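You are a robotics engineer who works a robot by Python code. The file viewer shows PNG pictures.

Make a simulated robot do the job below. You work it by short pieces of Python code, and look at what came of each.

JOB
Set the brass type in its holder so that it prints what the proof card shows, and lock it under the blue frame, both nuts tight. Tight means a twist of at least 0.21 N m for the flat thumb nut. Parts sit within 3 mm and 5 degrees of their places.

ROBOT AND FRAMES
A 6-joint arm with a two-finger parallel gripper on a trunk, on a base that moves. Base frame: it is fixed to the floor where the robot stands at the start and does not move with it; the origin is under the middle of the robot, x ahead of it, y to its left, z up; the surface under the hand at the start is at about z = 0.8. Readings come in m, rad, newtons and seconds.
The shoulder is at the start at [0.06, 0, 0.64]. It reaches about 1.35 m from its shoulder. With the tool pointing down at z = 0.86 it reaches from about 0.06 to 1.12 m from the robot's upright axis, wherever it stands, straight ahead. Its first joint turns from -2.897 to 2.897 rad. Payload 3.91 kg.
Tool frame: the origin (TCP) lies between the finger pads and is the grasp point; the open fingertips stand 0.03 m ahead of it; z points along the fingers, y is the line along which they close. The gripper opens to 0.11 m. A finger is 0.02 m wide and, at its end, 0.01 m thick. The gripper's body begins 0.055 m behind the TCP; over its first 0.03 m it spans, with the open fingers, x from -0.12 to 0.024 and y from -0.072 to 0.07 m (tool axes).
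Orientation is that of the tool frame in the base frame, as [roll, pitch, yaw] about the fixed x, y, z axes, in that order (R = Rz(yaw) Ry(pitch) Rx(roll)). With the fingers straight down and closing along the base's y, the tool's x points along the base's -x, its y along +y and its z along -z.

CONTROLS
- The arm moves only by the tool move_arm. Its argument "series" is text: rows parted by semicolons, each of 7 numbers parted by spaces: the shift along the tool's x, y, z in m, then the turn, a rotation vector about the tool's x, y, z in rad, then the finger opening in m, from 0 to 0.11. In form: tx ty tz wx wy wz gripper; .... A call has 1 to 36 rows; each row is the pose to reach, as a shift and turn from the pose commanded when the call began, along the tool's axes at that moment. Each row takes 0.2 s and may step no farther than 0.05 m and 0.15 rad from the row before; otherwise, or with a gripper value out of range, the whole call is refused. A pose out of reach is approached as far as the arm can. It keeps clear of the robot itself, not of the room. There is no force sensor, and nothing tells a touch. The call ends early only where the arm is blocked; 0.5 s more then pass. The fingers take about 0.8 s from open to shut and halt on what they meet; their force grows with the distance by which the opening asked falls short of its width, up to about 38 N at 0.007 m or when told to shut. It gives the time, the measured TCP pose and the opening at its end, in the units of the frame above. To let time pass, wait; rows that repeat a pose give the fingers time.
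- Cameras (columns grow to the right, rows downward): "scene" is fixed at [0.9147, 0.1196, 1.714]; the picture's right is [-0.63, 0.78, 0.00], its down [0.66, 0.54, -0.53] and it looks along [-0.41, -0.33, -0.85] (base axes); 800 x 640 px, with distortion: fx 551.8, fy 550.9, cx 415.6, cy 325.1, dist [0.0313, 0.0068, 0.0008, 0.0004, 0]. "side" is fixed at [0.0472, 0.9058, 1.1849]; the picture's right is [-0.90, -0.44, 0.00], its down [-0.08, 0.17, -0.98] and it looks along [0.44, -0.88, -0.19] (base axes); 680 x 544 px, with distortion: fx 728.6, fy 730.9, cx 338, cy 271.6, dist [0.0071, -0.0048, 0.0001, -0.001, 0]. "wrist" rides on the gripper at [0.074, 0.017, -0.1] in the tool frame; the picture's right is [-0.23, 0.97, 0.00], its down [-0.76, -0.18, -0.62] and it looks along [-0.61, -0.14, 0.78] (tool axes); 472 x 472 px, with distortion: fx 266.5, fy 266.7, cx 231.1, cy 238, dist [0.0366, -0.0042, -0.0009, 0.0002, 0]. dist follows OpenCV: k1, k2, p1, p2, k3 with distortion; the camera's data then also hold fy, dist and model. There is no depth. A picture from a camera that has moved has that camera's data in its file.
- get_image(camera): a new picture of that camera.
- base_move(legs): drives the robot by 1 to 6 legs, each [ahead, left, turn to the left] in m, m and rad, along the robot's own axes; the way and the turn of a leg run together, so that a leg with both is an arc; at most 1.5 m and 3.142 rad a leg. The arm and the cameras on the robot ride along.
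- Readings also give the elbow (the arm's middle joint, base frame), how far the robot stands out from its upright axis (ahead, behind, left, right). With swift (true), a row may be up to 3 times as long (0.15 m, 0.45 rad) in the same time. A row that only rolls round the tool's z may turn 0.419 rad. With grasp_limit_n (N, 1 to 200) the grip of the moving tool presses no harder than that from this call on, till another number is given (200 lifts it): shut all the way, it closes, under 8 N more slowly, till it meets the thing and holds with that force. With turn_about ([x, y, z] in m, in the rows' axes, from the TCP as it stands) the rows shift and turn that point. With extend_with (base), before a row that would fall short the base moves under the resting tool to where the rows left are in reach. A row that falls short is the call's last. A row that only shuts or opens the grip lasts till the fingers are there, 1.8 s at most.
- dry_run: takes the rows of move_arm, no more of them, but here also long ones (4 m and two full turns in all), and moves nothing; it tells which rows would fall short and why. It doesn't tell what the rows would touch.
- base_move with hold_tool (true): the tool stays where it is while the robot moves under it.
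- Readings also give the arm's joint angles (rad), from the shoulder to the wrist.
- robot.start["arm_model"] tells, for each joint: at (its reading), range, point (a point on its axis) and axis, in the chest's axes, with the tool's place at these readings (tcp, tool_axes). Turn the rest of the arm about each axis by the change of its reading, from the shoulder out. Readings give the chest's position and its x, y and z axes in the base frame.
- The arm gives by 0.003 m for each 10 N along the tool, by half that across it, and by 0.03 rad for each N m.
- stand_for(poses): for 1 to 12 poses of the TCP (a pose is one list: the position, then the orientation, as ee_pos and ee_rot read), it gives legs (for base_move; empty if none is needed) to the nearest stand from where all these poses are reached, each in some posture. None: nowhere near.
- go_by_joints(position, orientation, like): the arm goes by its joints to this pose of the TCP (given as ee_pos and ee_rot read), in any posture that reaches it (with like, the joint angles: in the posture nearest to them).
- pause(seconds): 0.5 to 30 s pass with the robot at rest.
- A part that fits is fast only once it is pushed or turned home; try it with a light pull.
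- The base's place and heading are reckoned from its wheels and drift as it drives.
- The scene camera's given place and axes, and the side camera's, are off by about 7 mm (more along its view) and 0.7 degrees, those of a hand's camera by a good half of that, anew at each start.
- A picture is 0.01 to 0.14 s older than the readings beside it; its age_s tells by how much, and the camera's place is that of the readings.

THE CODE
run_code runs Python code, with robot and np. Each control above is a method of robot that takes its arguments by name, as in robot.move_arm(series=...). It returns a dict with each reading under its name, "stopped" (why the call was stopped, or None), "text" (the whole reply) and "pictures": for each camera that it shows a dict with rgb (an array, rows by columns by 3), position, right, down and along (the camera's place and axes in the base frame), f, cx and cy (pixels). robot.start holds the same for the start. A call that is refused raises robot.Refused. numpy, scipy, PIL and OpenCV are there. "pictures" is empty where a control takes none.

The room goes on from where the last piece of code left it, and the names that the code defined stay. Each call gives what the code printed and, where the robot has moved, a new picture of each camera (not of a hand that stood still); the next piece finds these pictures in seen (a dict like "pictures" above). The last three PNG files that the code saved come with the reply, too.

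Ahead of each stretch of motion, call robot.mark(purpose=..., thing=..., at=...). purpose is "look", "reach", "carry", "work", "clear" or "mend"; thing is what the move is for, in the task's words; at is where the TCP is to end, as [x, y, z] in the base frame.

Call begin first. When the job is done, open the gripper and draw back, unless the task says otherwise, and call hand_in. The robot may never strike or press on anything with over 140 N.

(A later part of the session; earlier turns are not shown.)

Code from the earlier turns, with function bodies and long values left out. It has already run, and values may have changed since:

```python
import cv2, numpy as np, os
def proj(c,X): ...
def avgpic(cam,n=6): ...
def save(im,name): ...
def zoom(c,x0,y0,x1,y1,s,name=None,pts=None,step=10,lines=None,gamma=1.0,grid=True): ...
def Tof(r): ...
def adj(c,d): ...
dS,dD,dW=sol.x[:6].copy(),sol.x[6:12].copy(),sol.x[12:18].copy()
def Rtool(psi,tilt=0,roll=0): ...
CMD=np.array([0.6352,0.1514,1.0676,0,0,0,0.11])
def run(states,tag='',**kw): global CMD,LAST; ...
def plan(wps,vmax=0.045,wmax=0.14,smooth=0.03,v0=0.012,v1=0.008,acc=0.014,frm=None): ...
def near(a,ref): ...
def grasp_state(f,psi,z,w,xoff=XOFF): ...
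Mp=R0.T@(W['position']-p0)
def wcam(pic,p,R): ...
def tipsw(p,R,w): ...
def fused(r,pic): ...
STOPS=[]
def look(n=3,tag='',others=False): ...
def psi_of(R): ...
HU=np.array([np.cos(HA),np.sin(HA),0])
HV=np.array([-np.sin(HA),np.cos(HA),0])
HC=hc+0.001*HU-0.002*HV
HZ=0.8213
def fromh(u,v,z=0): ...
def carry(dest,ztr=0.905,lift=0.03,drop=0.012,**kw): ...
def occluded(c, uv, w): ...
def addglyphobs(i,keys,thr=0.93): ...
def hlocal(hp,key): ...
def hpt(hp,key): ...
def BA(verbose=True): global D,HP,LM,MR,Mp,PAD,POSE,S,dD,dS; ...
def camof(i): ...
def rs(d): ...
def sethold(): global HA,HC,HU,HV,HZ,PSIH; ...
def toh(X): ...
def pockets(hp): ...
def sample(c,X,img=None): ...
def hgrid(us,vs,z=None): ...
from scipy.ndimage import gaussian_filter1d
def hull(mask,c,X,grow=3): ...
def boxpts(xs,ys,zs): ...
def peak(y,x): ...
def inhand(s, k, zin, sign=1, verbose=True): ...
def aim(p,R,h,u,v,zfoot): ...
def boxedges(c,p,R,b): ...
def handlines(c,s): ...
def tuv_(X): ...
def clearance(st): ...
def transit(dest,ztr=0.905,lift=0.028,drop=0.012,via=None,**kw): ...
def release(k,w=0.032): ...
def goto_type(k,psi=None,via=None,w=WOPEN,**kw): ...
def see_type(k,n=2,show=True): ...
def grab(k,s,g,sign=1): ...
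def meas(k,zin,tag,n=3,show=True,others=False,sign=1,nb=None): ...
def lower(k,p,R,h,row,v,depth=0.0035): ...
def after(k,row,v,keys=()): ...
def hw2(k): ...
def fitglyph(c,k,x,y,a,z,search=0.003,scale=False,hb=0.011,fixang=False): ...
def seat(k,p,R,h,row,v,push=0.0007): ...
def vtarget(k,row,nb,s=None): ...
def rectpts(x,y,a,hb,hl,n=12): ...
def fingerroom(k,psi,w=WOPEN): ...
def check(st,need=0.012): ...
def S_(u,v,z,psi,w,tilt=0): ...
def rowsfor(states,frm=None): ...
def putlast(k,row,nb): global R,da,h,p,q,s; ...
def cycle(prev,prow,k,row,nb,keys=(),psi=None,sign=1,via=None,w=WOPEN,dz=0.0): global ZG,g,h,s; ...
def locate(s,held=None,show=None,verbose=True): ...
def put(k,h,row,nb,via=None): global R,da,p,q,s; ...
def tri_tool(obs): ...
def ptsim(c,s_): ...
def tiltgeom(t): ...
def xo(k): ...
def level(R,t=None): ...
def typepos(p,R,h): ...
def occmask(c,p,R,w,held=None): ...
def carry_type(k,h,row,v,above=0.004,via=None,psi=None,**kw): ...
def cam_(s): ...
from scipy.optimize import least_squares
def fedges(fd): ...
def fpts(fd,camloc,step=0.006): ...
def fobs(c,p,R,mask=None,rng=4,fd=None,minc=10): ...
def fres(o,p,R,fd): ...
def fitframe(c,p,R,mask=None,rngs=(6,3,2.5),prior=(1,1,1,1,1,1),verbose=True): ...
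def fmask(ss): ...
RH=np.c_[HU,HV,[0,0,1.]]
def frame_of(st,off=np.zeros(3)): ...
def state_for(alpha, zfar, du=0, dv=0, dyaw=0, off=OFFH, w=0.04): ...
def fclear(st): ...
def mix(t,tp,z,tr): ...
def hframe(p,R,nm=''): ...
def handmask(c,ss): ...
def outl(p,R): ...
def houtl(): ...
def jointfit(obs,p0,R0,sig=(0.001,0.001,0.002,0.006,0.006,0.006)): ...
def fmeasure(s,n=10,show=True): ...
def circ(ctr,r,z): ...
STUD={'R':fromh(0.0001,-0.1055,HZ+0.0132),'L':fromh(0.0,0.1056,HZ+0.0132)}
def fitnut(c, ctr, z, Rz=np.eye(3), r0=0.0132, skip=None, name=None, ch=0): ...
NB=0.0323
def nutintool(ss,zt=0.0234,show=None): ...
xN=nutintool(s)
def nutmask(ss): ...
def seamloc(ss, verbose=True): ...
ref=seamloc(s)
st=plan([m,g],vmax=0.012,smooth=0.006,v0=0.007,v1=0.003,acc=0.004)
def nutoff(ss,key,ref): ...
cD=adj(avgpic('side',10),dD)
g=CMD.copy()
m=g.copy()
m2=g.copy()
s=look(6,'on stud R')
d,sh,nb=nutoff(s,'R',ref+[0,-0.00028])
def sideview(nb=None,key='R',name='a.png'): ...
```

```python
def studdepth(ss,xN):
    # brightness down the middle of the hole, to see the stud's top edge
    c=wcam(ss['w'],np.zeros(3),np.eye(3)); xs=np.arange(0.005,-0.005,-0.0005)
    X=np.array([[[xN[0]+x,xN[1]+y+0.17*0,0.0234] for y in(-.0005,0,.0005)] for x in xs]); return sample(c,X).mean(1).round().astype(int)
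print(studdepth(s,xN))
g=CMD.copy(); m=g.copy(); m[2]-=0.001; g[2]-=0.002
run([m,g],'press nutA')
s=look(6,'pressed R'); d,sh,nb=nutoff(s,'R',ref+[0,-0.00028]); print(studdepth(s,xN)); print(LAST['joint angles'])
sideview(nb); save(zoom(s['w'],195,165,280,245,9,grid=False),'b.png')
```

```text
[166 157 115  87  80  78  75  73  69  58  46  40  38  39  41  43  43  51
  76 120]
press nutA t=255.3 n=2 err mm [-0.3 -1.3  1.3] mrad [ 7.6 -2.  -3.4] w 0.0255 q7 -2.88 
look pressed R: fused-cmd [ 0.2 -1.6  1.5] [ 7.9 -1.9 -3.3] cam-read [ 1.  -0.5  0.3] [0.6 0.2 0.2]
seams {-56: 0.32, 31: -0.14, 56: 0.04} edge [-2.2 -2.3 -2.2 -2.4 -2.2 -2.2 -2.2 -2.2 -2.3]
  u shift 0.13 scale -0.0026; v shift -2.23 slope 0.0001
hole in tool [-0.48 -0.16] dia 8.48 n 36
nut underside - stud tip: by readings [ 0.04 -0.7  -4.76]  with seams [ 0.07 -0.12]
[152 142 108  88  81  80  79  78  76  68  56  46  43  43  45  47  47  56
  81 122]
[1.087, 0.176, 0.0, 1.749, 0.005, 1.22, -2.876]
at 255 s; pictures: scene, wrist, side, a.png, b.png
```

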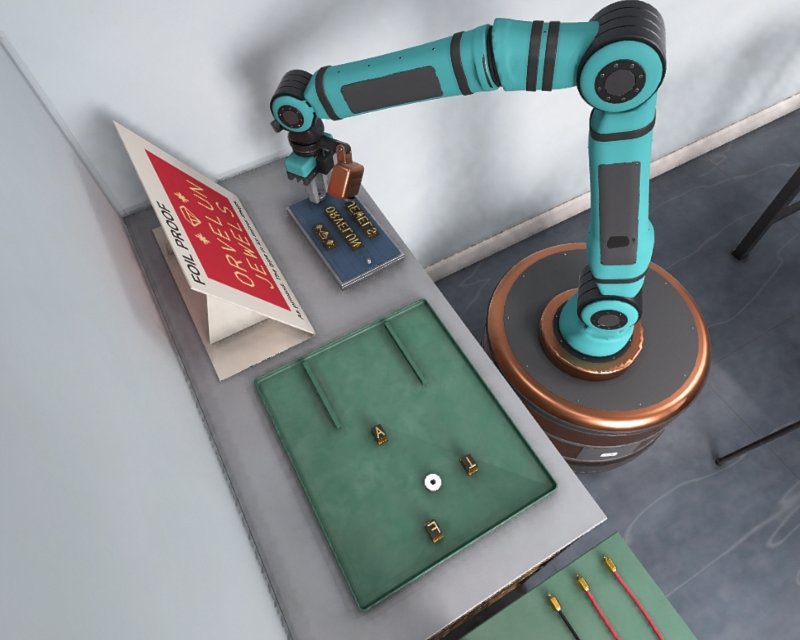

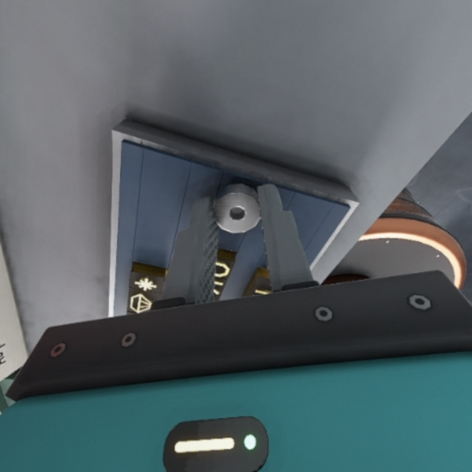

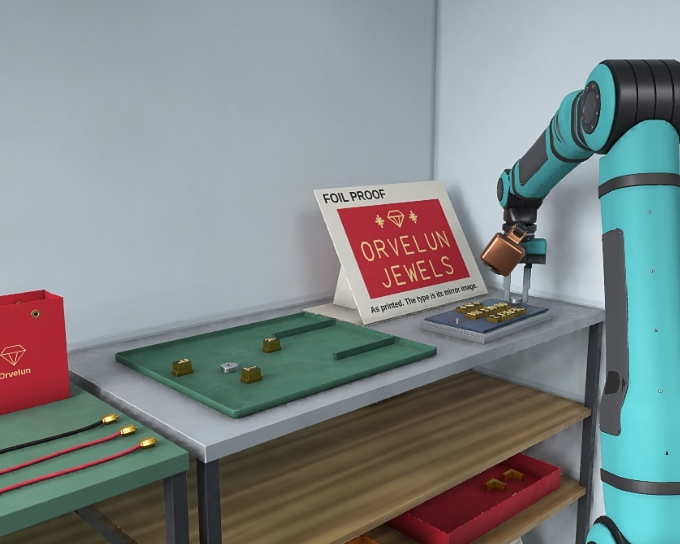

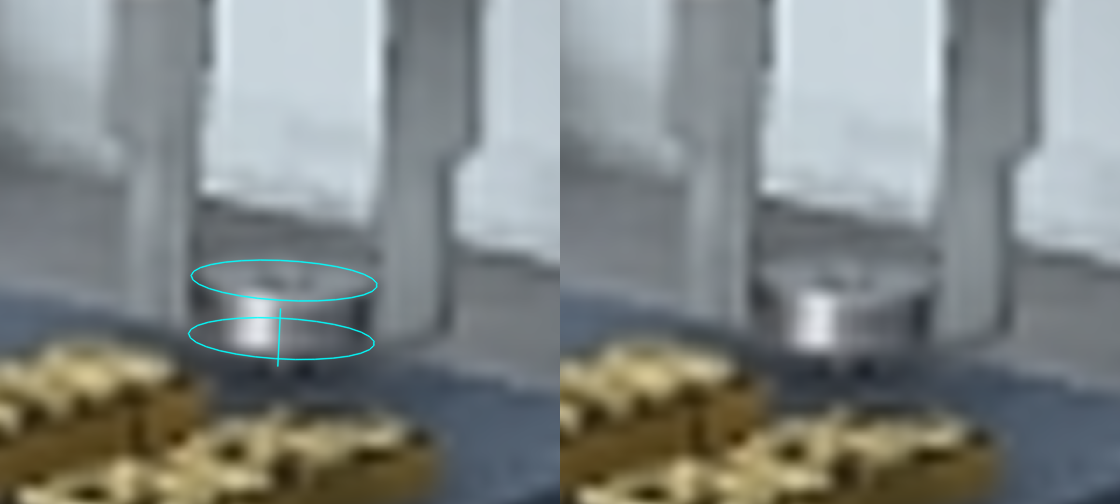

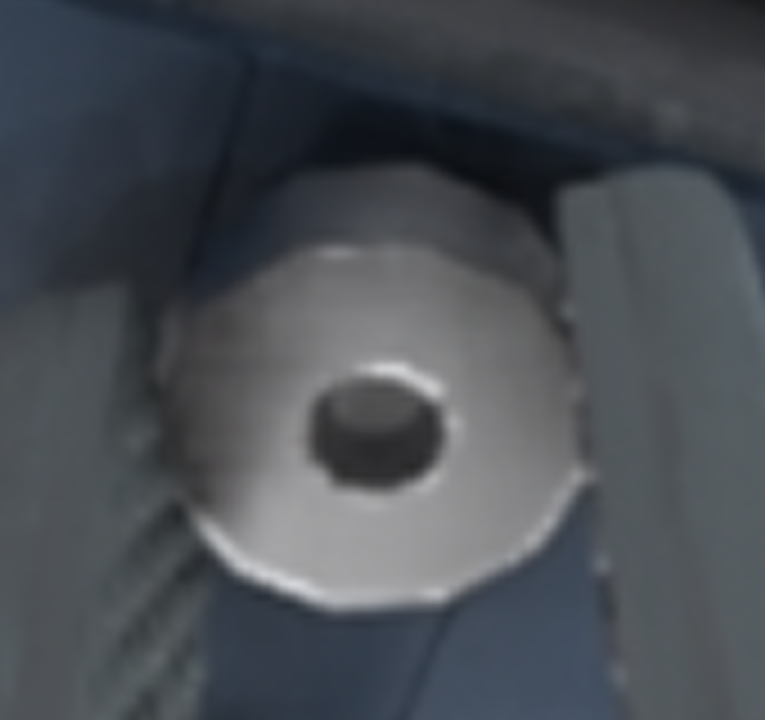

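```python
def rolls(total,w=None,step=0.415,ease=True):
    n=int(np.ceil(abs(total)/step-1e-9)); out=[]
    for i in range(1,n+1):
        q=CMD.copy(); q[3]+=total*i/n
        if w is not None: q[6]=w
        out.append(q)
    return out
g=CMD.copy(); g[2]-=0.0006
CMD0=CMD.copy(); CMD=g; st=[g]+rolls(-2.88); CMD=CMD0
check(st,need=0.02)
run(st,'turn nutA 1a'); print(LAST['joint angles'])
s=look(6,'turned 1a'); xN=nutintool(s); print(studdepth(s,xN)); nb=s['p']+s['R']@np.r_[xN,NB]; print(((toh(nb)-toh(STUD['R']))*1e3).round(2))
sideview(nb); save(zoom(s['w'],195,165,280,245,9,grid=False),'b.png')
```

```text
rows 8, least clearance 51 mm (cop-right wall); every row is in reach
turn nutA 1a t=257.5 n=8 err mm [0.9 1.6 1.6] mrad [5.2 0.9 0.4] w 0.0255 q7 0.00 
[1.086, 0.176, 0.0, 1.752, 0.005, 1.216, 0.003]
look turned 1a: fused-cmd [0.4 1.3 1.3] [ 5.7  0.2 -1.5] cam-read [-1.2 -0.6 -0.5] [ 1.  -1.4 -3.9]
hole in tool [-0.46  0.  ] dia 8.30 n 36
[106  93  66  44  37  37  37  36  36  35  37  40  42  43  44  45  46  57
  79 105]
[[-0.34  1.16 -5.51]]
at 257 s; pictures: scene, wrist, side, a.png, b.png
```

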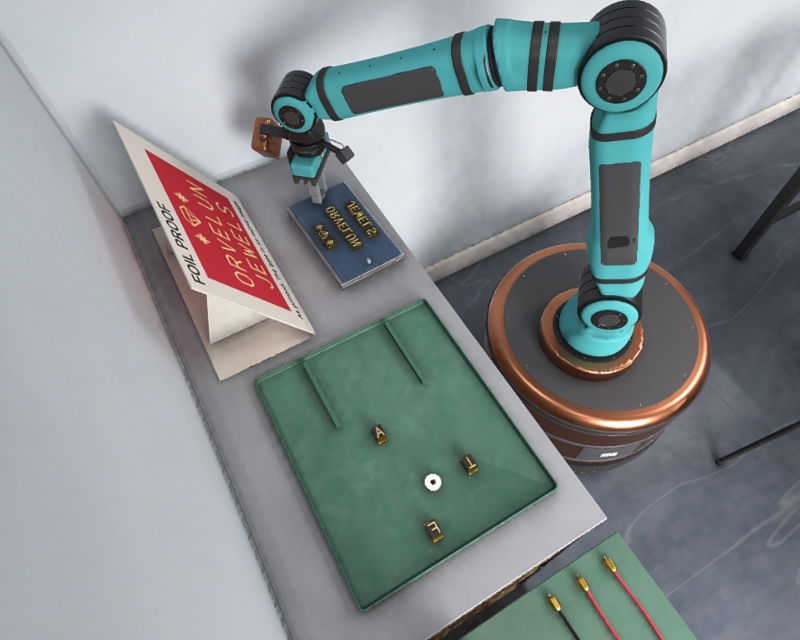

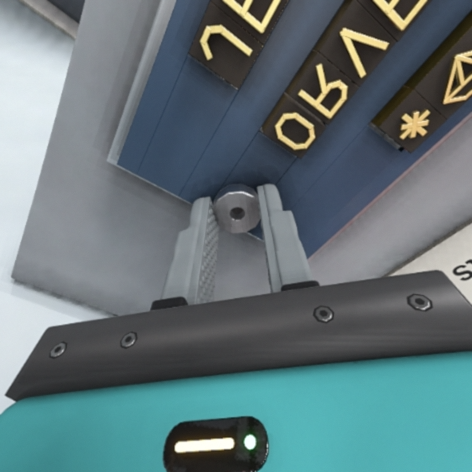

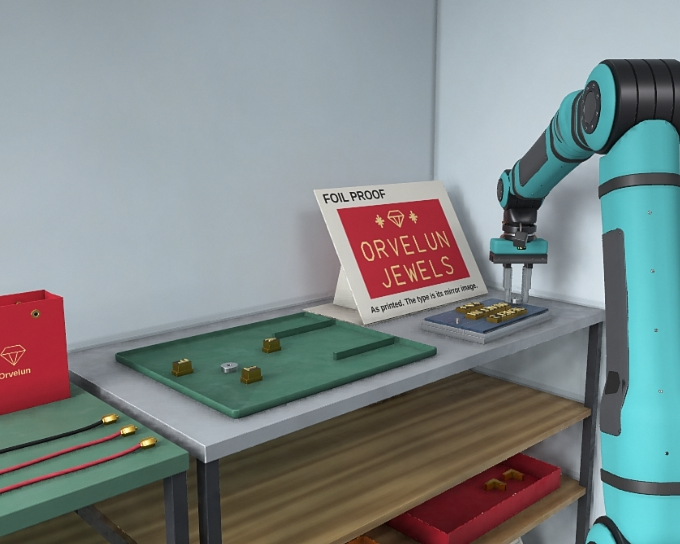

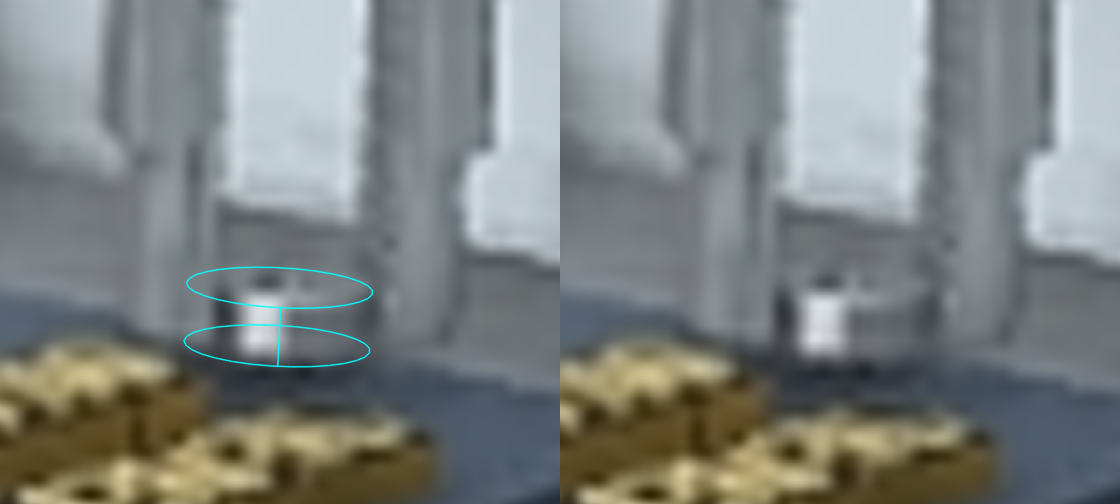

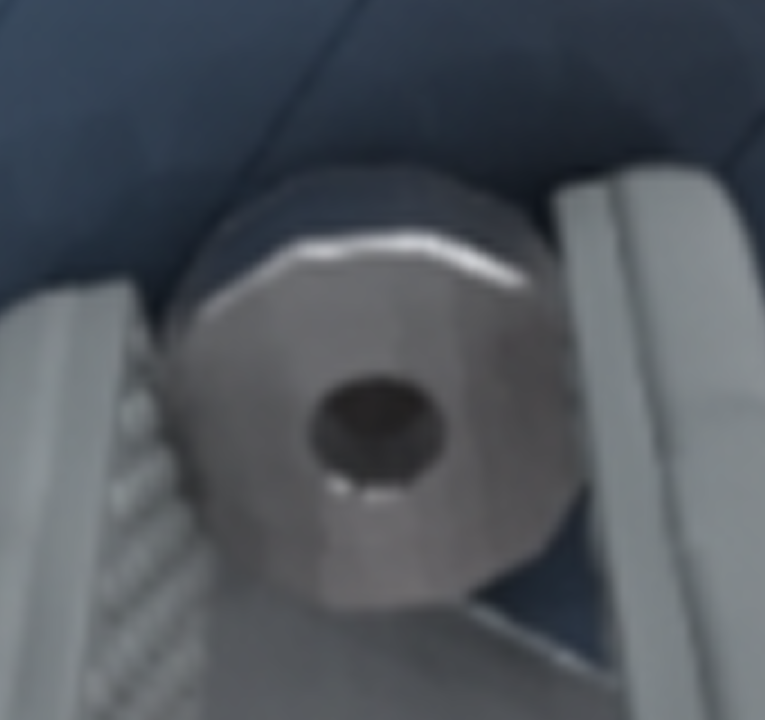

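```python
def stroke(total,dz=0,tag='',**kw):
    global CMD
    CMD0=CMD.copy(); pre=[]
    if dz: g=CMD.copy(); g[2]+=dz; pre=[g]; CMD=g
    st=pre+rolls(total); CMD=CMD0
    check(st,need=0.02); run(st,tag,**kw); print(LAST['joint angles'], 'q7 lag %.1f'%((-CMD[3]-LAST['joint angles'][0]-LAST['joint angles'][6])*1e3))
def nutlook(key,tag):
    global s
    s=look(6,tag); xN=nutintool(s); print(studdepth(s,xN)); print('fingertips above holder %.2f (cmd %.2f)'%((s['p'][2]-0.03-HZ)*1e3,(CMD[2]-0.03-HZ)*1e3))
    sideview(None,key); save(zoom(s['w'],195,165,280,245,9,grid=False),'b.png')
stroke(-2.88,-0.0006,'turn nutA 1b'); nutlook('R','turned 1b')
```

```text
rows 8, least clearance 44 mm (cop-right wall); every row is in reach
turn nutA 1b t=259.6 n=8 err mm [ 0.5 -0.5  1.9] mrad [ 3.8 -2.7  3.4] w 0.0255 q7 2.88 
[1.086, 0.176, 0.0, 1.752, 0.005, 1.211, 2.88] q7 lag 4.0
look turned 1b: fused-cmd [-0.  -0.4  1.5] [ 3.3 -2.   2. ] cam-read [-1.1  0.2 -0.9] [-1.   1.5 -2.7]
hole in tool [-0.48 -0.27] dia 8.58 n 36
[123 112  84  67  63  61  57  54  49  43  37  34  36  39  40  40  39  47
  69 107]
fingertips above holder 9.54 (cmd 8.08)
at 260 s; pictures: scene, wrist, side, a.png, b.png
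```

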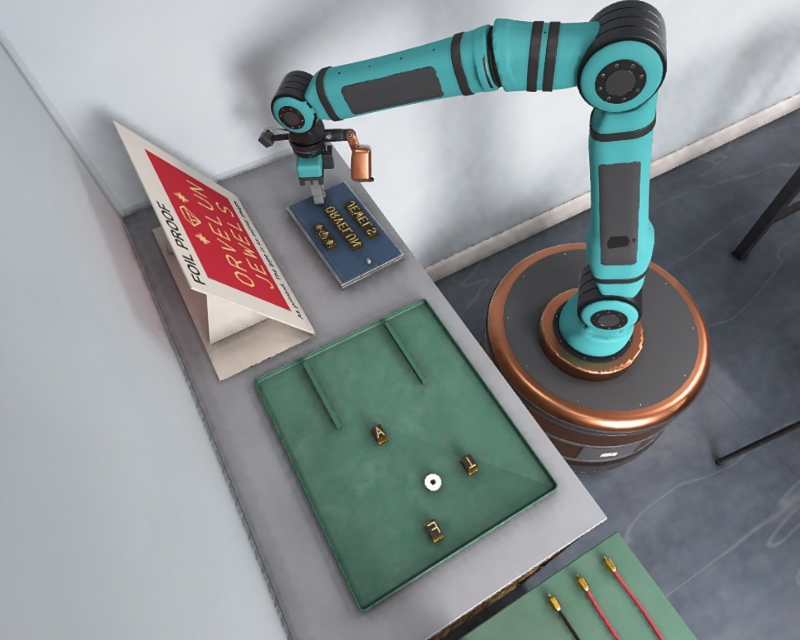

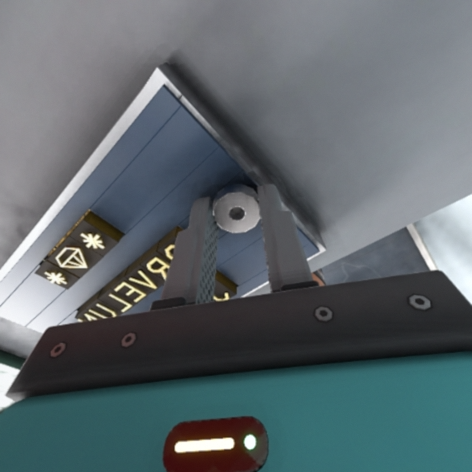

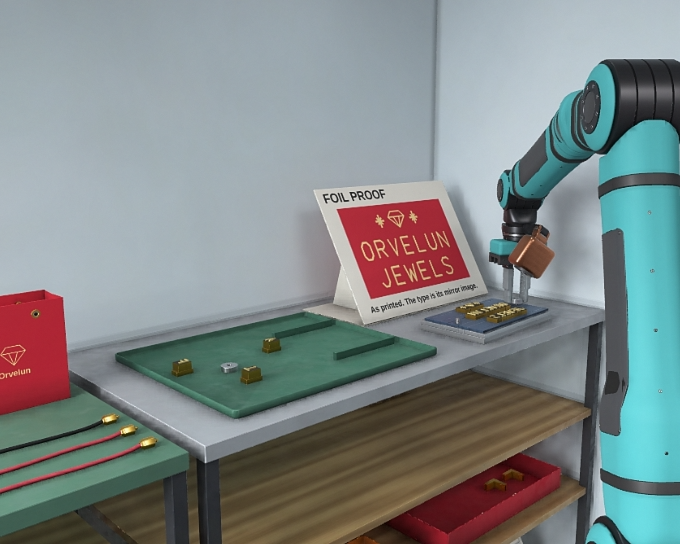

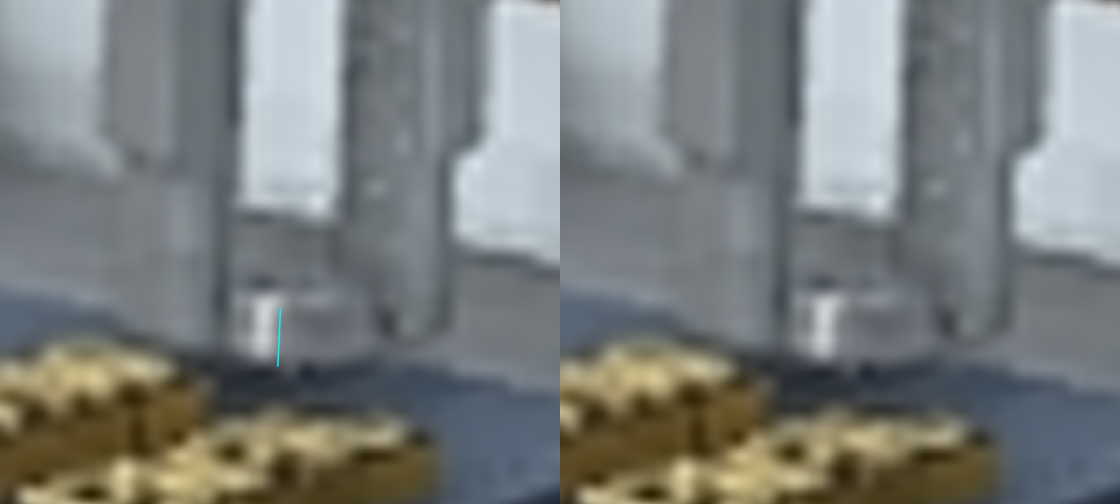

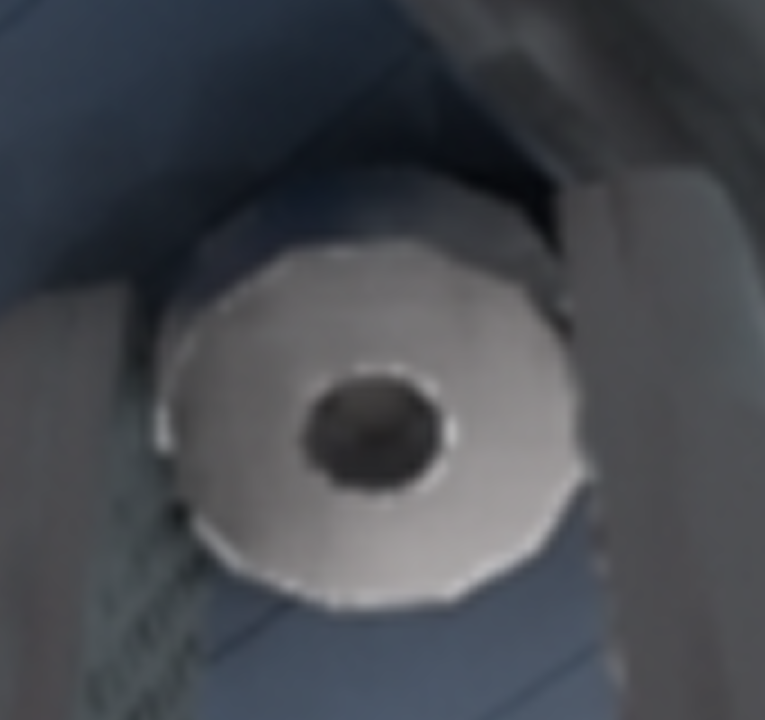

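```python
sP=[x for x in STOPS if x['tag']=='pressed R'][0]
def rollback(total=5.76,w=0.034,tag='roll back'):
    global CMD
    CMD0=CMD.copy(); g=CMD.copy(); g[6]=w; CMD=g; st=[g]+rolls(total); CMD=CMD0
    check(st,need=0.02); run(st,tag); print(LAST['joint angles'], 'q7 lag %.1f'%((-CMD[3]-LAST['joint angles'][0]-LAST['joint angles'][6])*1e3))
rollback()
s=look(8,'back 1')
def nutheight(ss,key,ref,zt=None):
    # nut on the stud's axis: its height follows from where its hole shows against the frame's seams
    sh=seamloc(ss,verbose=False)-ref; p=ss['p']-sh[0]*HU-sh[1]*HV; xN=nutintool(ss)
    cam=p+ss['R']@Mp; X=p+ss['R']@np.r_[xN,0.0234]; d=X-cam; t_=((STUD[key]-cam)[:2]@d[:2])/(d[:2]@d[:2]); Y=cam+t_*d
    print('nut top above holder %.2f, side miss'%((Y[2]-HZ)*1e3),((Y-STUD[key])[:2]*1e3).round(2),'tool axis - stud',((toh(p+ss['R']@[0,0,0.026])-toh(STUD[key]))[0,:2]*1e3).round(2)); return Y[2]-HZ
refR=ref+[0,-0.00028]
nutheight(sP,'R',refR); nutheight(s,'R',refR); print(studdepth(s,nutintool(s)))
save(np.hstack([zoom(x['w'],195,165,280,245,7,grid=False) for x in(sP,s)]),'b.png'); SD1=sideview(None,'R')
```

```text
rows 15, least clearance 44 mm (cop-right wall); every row is in reach
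roll back t=263.6 n=15 err mm [-0.2 -0.5  1. ] mrad [ 1.5 -2.3 -3.4] w 0.0344 q7 -2.88 
[1.086, 0.176, 0.0, 1.754, 0.005, 1.208, -2.876] q7 lag -0.0
look back 1: fused-cmd [ 0.3 -0.8  0.2] [ 1.2 -2.7 -3.1] cam-read [ 0.9 -0.5 -1.6] [-0.6 -0.9  0.7]
hole in tool [-0.48 -0.16] dia 8.48 n 36
nut top above holder 17.03, side miss [0.01 0.  ] tool axis - stud [ 0.18 -0.67]
hole in tool [-1.75 -0.3 ] dia 8.59 n 36
nut top above holder 16.46, side miss [0.19 0.  ] tool axis - stud [ 0.47 -0.58]
hole in tool [-1.75 -0.3 ] dia 8.59 n 36
[153 131  97  83  79  81  81  81  82  84  82  70  54  44  44  45  47  58
  88 129]
at 264 s; pictures: scene, wrist, side, b.png, a.png
```

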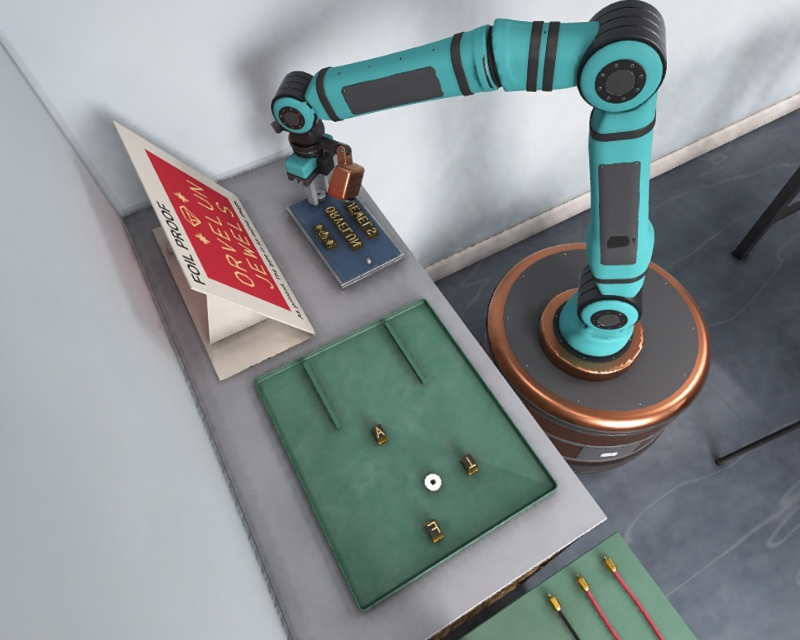

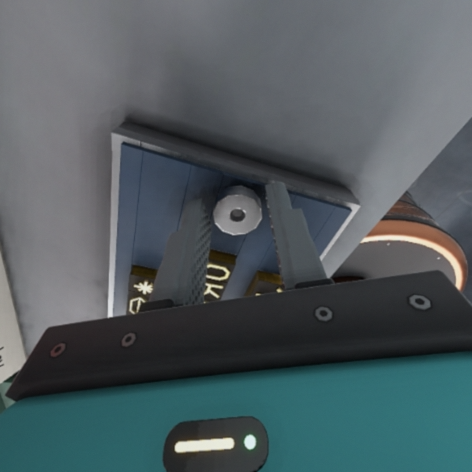

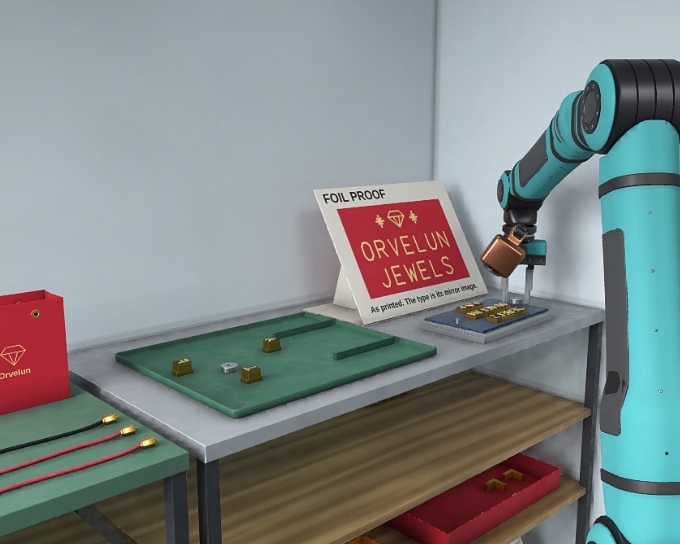

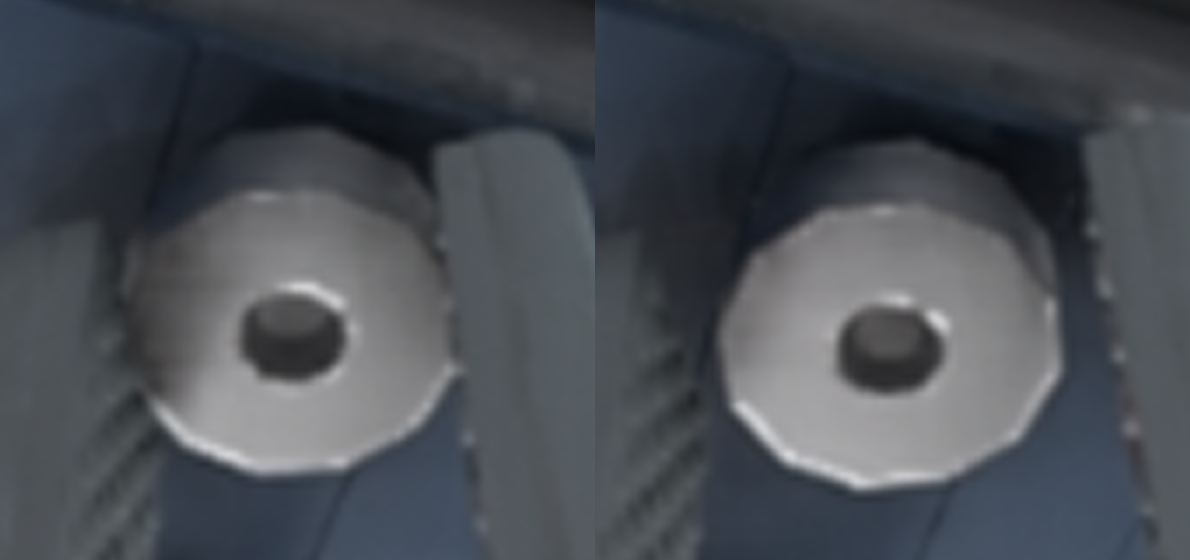

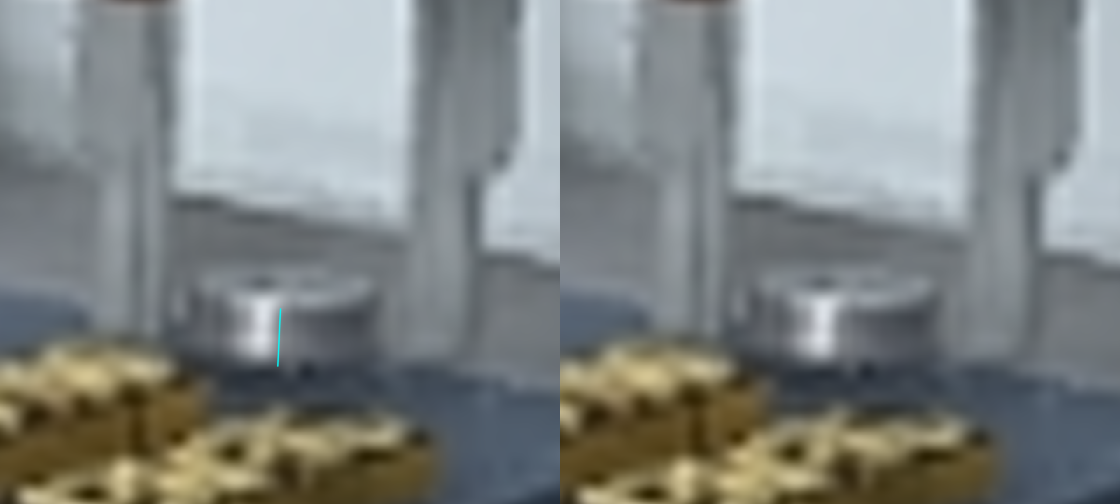

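```python
def nutangle(ss,xN,zt=0.0234,name=None):
    c=wcam(ss['w'],np.zeros(3),np.eye(3)); im=c['rgb'].astype(np.float32).mean(2); rs=np.arange(0.0115,0.0155,0.00005); P=[]
    for a in np.radians(np.arange(0,360,2.)):
        d=np.array([np.cos(a),np.sin(a),0])
        if ss['width']<0.03 and abs(d[1])>0.85: continue
        y=sample(c,(np.r_[xN,zt]+rs[:,None]*d)[None],im)[0]; pk=peak(-gaussian_filter1d(y,3,order=1),rs)
        if pk and pk[1]>0.4: P.append(xN+pk[0]*d[:2])
    P=np.array(P)
    def f(q):
        D_=P-q[:2]; a=np.arctan2(D_[:,1],D_[:,0]); return (np.hypot(*D_.T)*np.cos((a-q[3]+np.pi/12)%(np.pi/6)-np.pi/12)-q[2])/1e-4
    so=min((least_squares(f,[xN[0],xN[1],0.0133,a0],loss='soft_l1',x_scale=[1e-3,1e-3,1e-3,.1]) for a0 in(0,.13,.26,.39)),key=lambda r:r.cost)
    an=(so.x[3]+np.pi/12)%(np.pi/6)-np.pi/12
    print('flats %.1f deg clockwise of the pads, across %.2f, n %d rms %.2f'%(np.degrees(an),so.x[2]*2e3,len(P),np.sqrt((so.fun**2).mean())*.1)); return an
nutangle(sP,nutintool(sP)); nutangle(s,nutintool(s))
def gripstroke(total,tag,limit=15):
    global CMD
    CMD0=CMD.copy(); g=CMD.copy(); g[6]=0.0; CMD=g; st=[g]+rolls(total); CMD=CMD0
    check(st,need=0.02); run(st,tag,grasp_limit_n=limit); print(LAST['joint angles'], 'q7 lag %.1f'%((-CMD[3]-LAST['joint angles'][0]-LAST['joint angles'][6])*1e3))
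robot.mark(purpose='work',thing='thumb nut',at=[float(x) for x in CMD[:3]])
gripstroke(-5.76,'turn nutA 2')
s=look(6,'turned 2'); nutangle(s,nutintool(s)); print('fingertips above holder %.2f (cmd %.2f)'%((s['p'][2]-0.03-HZ)*1e3,(CMD[2]-0.03-HZ)*1e3))
rollback()
s=look(8,'back 2'); nutheight(s,'R',refR); xN=nutintool(s); print(studdepth(s,xN)); nutangle(s,xN)
save(np.hstack([zoom(x['w'],195,165,280,245,7,grid=False) for x in(STOPS[-2],s)]),'b.png'); SD2=sideview(None,'R')
```

```text
hole in tool [-0.48 -0.16] dia 8.48 n 36
flats 7.9 deg clockwise of the pads, across 26.71, n 118 rms 0.37
hole in tool [-1.75 -0.3 ] dia 8.59 n 36
flats 7.1 deg clockwise of the pads, across 26.99, n 180 rms 0.30
rows 15, least clearance 44 mm (cop-right wall); every row is in reach
turn nutA 2 t=267.6 n=15 err mm [ 1.7 -0.5 -0.9] mrad [-1.  -0.4 -2.6] w 0.0253 q7 2.89 
[1.084, 0.175, 0.0, 1.756, 0.0, 1.206, 2.887] q7 lag -1.0
look turned 2: fused-cmd [ 1.  -0.6 -0.7] [-0.8  0.2 -2.8] cam-read [-1.5 -0.1  0.4] [ 0.5  1.2 -0.3]
hole in tool [-0.87 -0.3 ] dia 8.69 n 36
flats -8.0 deg clockwise of the pads, across 26.93, n 118 rms 0.13
fingertips above holder 7.37 (cmd 8.08)
rows 15, least clearance 44 mm (cop-right wall); every row is in reach
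roll back t=271.4 n=15 err mm [-1.2 -0.7  1. ] mrad [ 0.  -4.7  0.6] w 0.0343 q7 -2.88 
[1.087, 0.175, 0.0, 1.756, 0.005, 1.206, -2.878] q7 lag 1.0
look back 2: fused-cmd [-0.7 -1.   0.8] [ 0.1 -3.9 -0.2] cam-read [ 0.9 -0.5 -0.4] [ 0.2  1.7 -1.6]
hole in tool [-0.56 -0.87] dia 8.57 n 36
nut top above holder 15.44, side miss [0.1 0. ] tool axis - stud [-0.36 -0.92]
hole in tool [-0.56 -0.87] dia 8.57 n 36
[136 124 101  87  86  87  87  87  86  85  86  85  80  66  52  46  46  55
  87 127]
flats -8.1 deg clockwise of the pads, across 26.73, n 180 rms 0.18
at 271 s; pictures: scene, wrist, side, b.png, a.png
```

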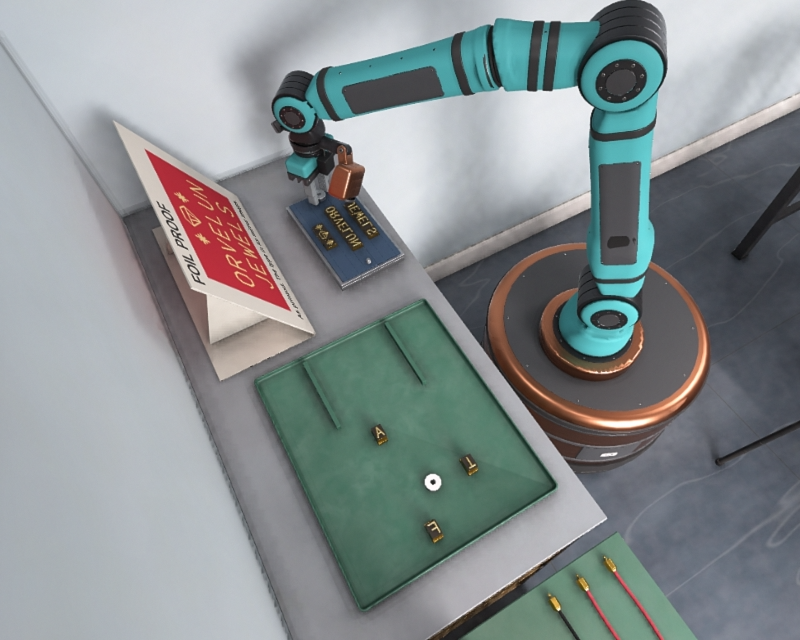

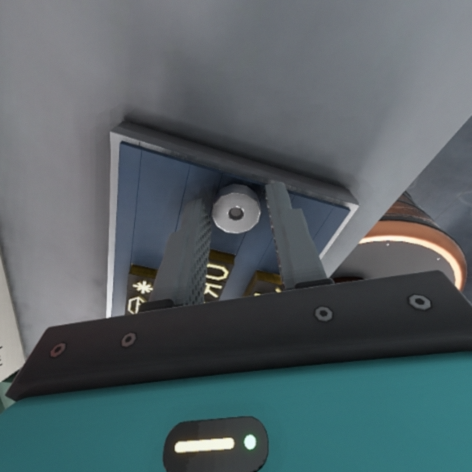

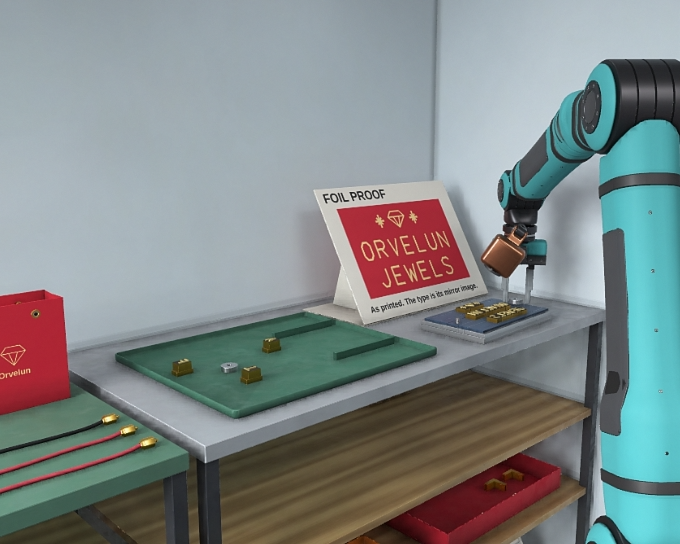

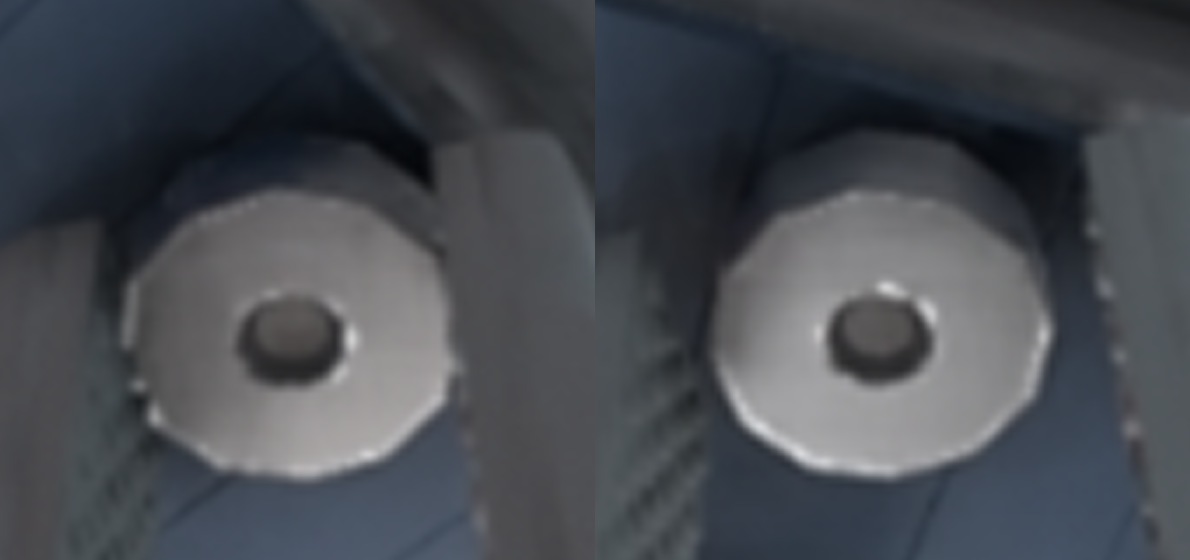

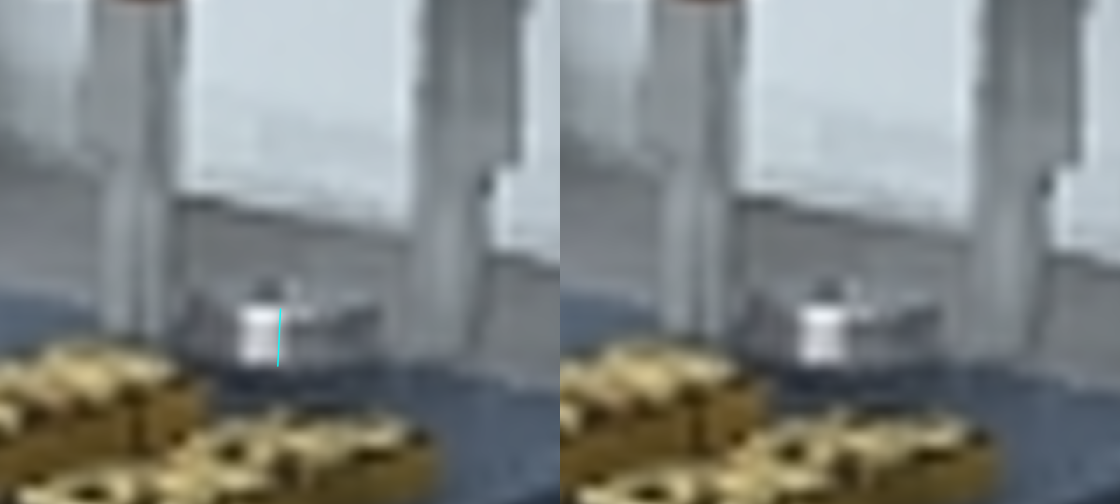

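```python
def gripstroke(total,tag,limit=15,shift=None):
    global CMD
    CMD0=CMD.copy(); pre=[]; g=CMD.copy()
    if shift is not None: g[:3]+=shift; g[6]=0.030; pre=[g.copy()]
    g[6]=0.0; CMD=g; st=pre+[g]+rolls(total); CMD=CMD0
    check(st,need=0.02); run(st,tag,grasp_limit_n=limit); print(LAST['joint angles'], 'q7 lag %.1f'%((-CMD[3]-LAST['joint angles'][0]-LAST['joint angles'][6])*1e3))
gripstroke(-5.76,'turn nutA 3',shift=0.0005*HV+[0,0,-0.0008])
s=look(6,'turned 3'); xN=nutintool(s); nutangle(s,xN); print(studdepth(s,xN)); print('fingertips above holder %.2f (cmd %.2f)'%((s['p'][2]-0.03-HZ)*1e3,(CMD[2]-0.03-HZ)*1e3))
rollback()
s=look(8,'back 3'); nutheight(s,'R',refR); xN=nutintool(s); print(studdepth(s,xN)); nutangle(s,xN)
save(np.hstack([zoom(x['w'],195,165,280,245,7,grid=False) for x in(STOPS[-2],s)]),'b.png'); SD3=sideview(None,'R')
```

```text
rows 16, least clearance 44 mm (cop-right wall); every row is in reach
turn nutA 3 t=275.6 n=16 err mm [ 1.2 -1.3  0.5] mrad [-1.1 -0.2 -3.6] w 0.0253 q7 2.89 
[1.084, 0.175, 0.0, 1.758, 0.002, 1.204, 2.889] q7 lag -3.0
look turned 3: fused-cmd [ 0.5 -1.2  0.3] [-0.4 -0.1 -4.8] cam-read [-1.3  0.2 -0.4] [ 1.4  0.2 -2.5]
hole in tool [-1.02 -0.31] dia 8.65 n 36
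flats 7.3 deg clockwise of the pads, across 26.88, n 118 rms 0.32
[133 119  83  76  90  98  96  96  96  97  98  99 102 100  89  65  48  50
  71 110]
fingertips above holder 7.58 (cmd 7.28)
rows 15, least clearance 44 mm (cop-right wall); every row is in reach
roll back t=279.4 n=15 err mm [-0.  -1.1 -0.1] mrad [2.6 2.2 3.6] w 0.0343 q7 -2.88 
[1.084, 0.176, 0.0, 1.754, 0.0, 1.211, -2.876] q7 lag 2.0
look back 3: fused-cmd [-0.6 -1.   0.2] [2.5 2.1 1.9] cam-read [-1.2  0.3  0.7] [-0.2 -0.1 -3.5]
hole in tool [ 0.12 -0.31] dia 8.57 n 36
nut top above holder 13.93, side miss [0.07 0.  ] tool axis - stud [-0.23 -0.14]
hole in tool [ 0.12 -0.31] dia 8.57 n 36
[137 113  81  79  96 101  99  98  97  95  93  93  94  92  77  57  43  49
  81 126]
flats 7.4 deg clockwise of the pads, across 26.67, n 180 rms 0.21
at 279 s; pictures: scene, wrist, side, b.png, a.png
```

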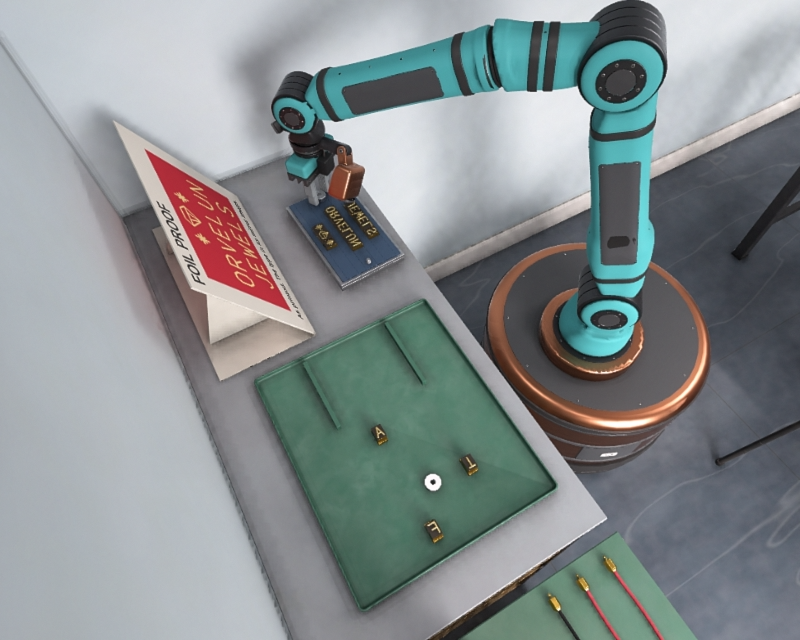

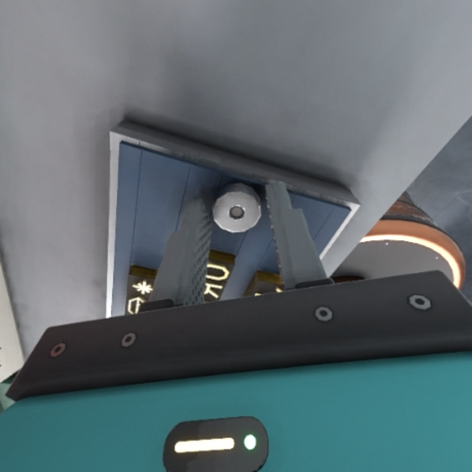

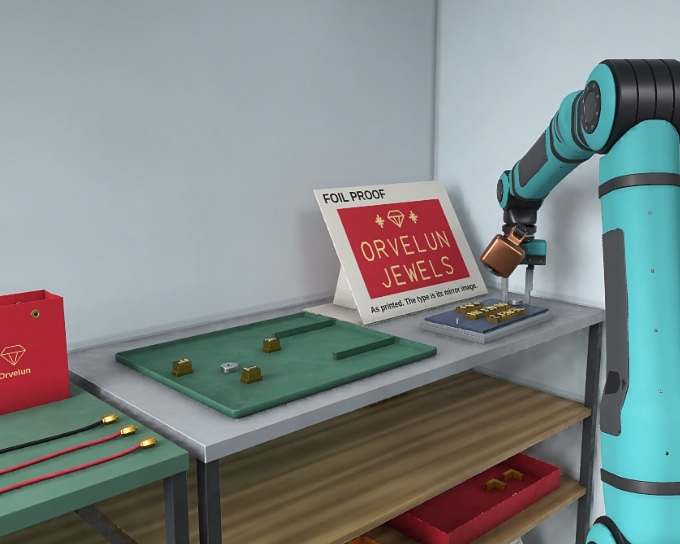

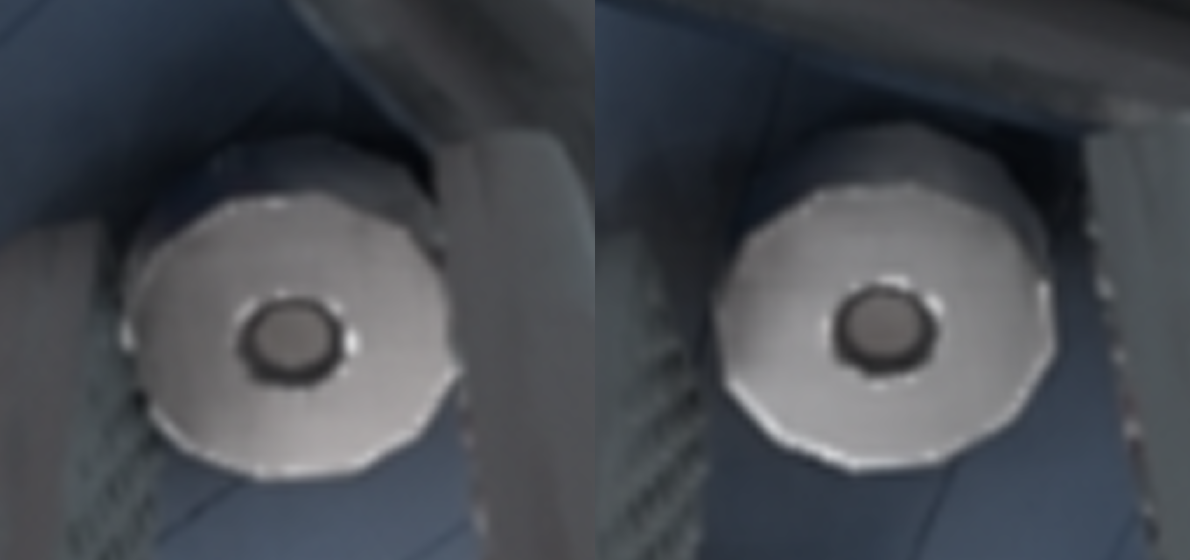

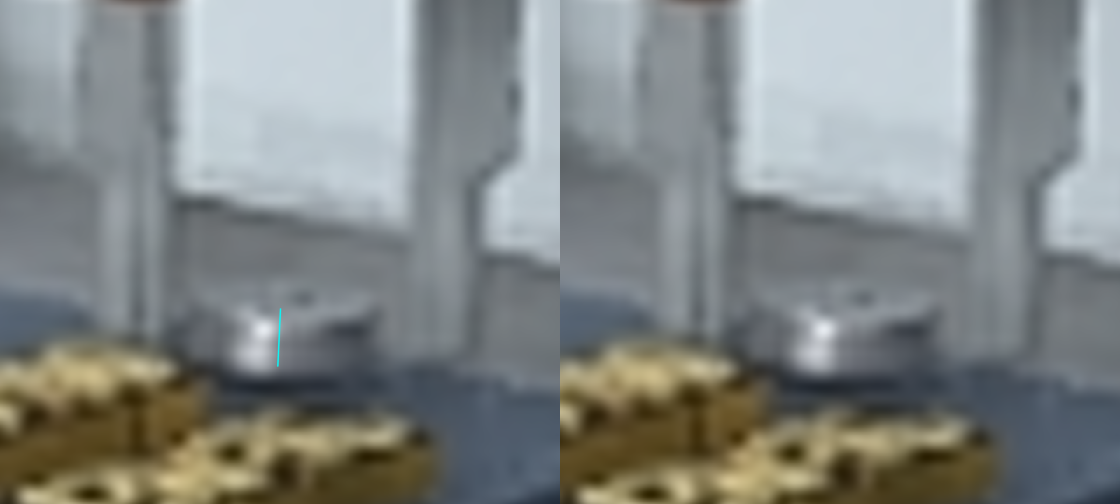

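```python
def yawvis(ss):
    # yaw of the tool from the frame's seams and edges in the wrist picture
    c,mk=nutmask(ss); g=c['rgb'].astype(np.float32).mean(2); off=np.arange(-0.003,0.00301,0.0001); O=[]
    def free(X):
        uv=proj(c,X.reshape(-1,3)); return ((X.reshape(-1,3)-c['position'])@c['along']).min()>0.03 and uv.min()>2 and uv.max()<469 and not mk[uv[:,1].round().astype(int),uv[:,0].round().astype(int)].any()
    def grid(us,vs): return HC+us[:,None,None]*HU+vs[None,:,None]*HV+np.array([0,0,HZ+0.004])
    for u0 in(-.0565,-.0311,-.0127,.0127,.0311,.0565):
        for va in np.arange(-0.116,0.110,0.008):
            vs=np.linspace(va,va+0.008,12); X=grid(u0+off,vs)
            if not free(X[::10]): continue
            pk=peak(gaussian_filter1d(sample(c,X,g).mean(1),4,order=2)[10:-10],off[10:-10])
            if pk and pk[1]>0.08: O.append((u0,vs.mean(),pk[0]))
    O=np.array(O)
    if len(O)<6: return np.nan
    us=np.unique(O[:,0]); A=np.c_[O[:,1],(O[:,0][:,None]==us).astype(float)]
    r=least_squares(lambda q:(A@q-O[:,2])/1e-4,np.zeros(A.shape[1]),loss='soft_l1',x_scale=1e-3)
    return (near(psi_of(ss['R']),ss['cmd'][3])-ss['cmd'][3]+r.x[0])*1e3
def tstate(tag,key='R'):
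    global s
    s=look(6,tag); xN=nutintool(s); an=nutangle(s,xN); print(studdepth(s,xN))
    ja=LAST['joint angles']; lag=[(near(psi_of(Tof(LAST)[1]),CMD[3])-CMD[3])*1e3,2*(near(psi_of(s['R']),CMD[3])-CMD[3])*1e3-(near(psi_of(Tof(LAST)[1]),CMD[3])-CMD[3])*1e3,(-CMD[3]-ja[0]-ja[6])*1e3]
    print('lag mrad',np.round(lag,1),'mean %.1f'%np.mean(lag),' by seams %.1f'%yawvis(s),' tips %.2f'%((s['p'][2]-0.03-HZ)*1e3),'psi %.3f'%CMD[3])
    sideview(None,key); save(zoom(s['w'],195,165,280,245,7,grid=False),'b.png')
print([(x['tag'],round(yawvis(x),1)) for x in STOPS[-9:]])
gripstroke(-2.88,'turn nutA 4a',limit=18); tstate('turned 4a')
```

```text
[('on stud R', np.float64(-0.5)), ('pressed R', np.float64(-0.4)), ('turned 1a', np.float64(2.3)), ('turned 1b', np.float64(5.3)), ('back 1', np.float64(0.2)), ('turned 2', np.float64(0.9)), ('back 2', np.float64(2.8)), ('turned 3', np.float64(-2.0)), ('back 3', np.float64(3.2))]
rows 8, least clearance 51 mm (cop-right wall); every row is in reach
turn nutA 4a t=282.1 n=8 err mm [ 0.8 -0.7  0.7] mrad [ 5.2  0.9 -5.6] w 0.0252 q7 0.01 
[1.086, 0.176, 0.0, 1.756, 0.003, 1.211, 0.007] q7 lag -3.0
look turned 4a: fused-cmd [ 0.3 -0.6  0.7] [ 5.9  0.3 -4.9] cam-read [-1.1  0.1  0.1] [ 1.4 -1.1  1.4]
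hole in tool [0.61 0.1 ] dia 8.34 n 36
flats -7.7 deg clockwise of the pads, across 27.20, n 111 rms 0.18
[104  94  69  59  77  92  96  94  92  91  91  90  90  92  91  78  58  56
  83 116]
lag mrad [-5.6 -4.2 -3. ] mean -4.3  by seams nan  tips 8.03 psi -1.090
at 282 s; pictures: scene, wrist, side, a.png, b.png
```

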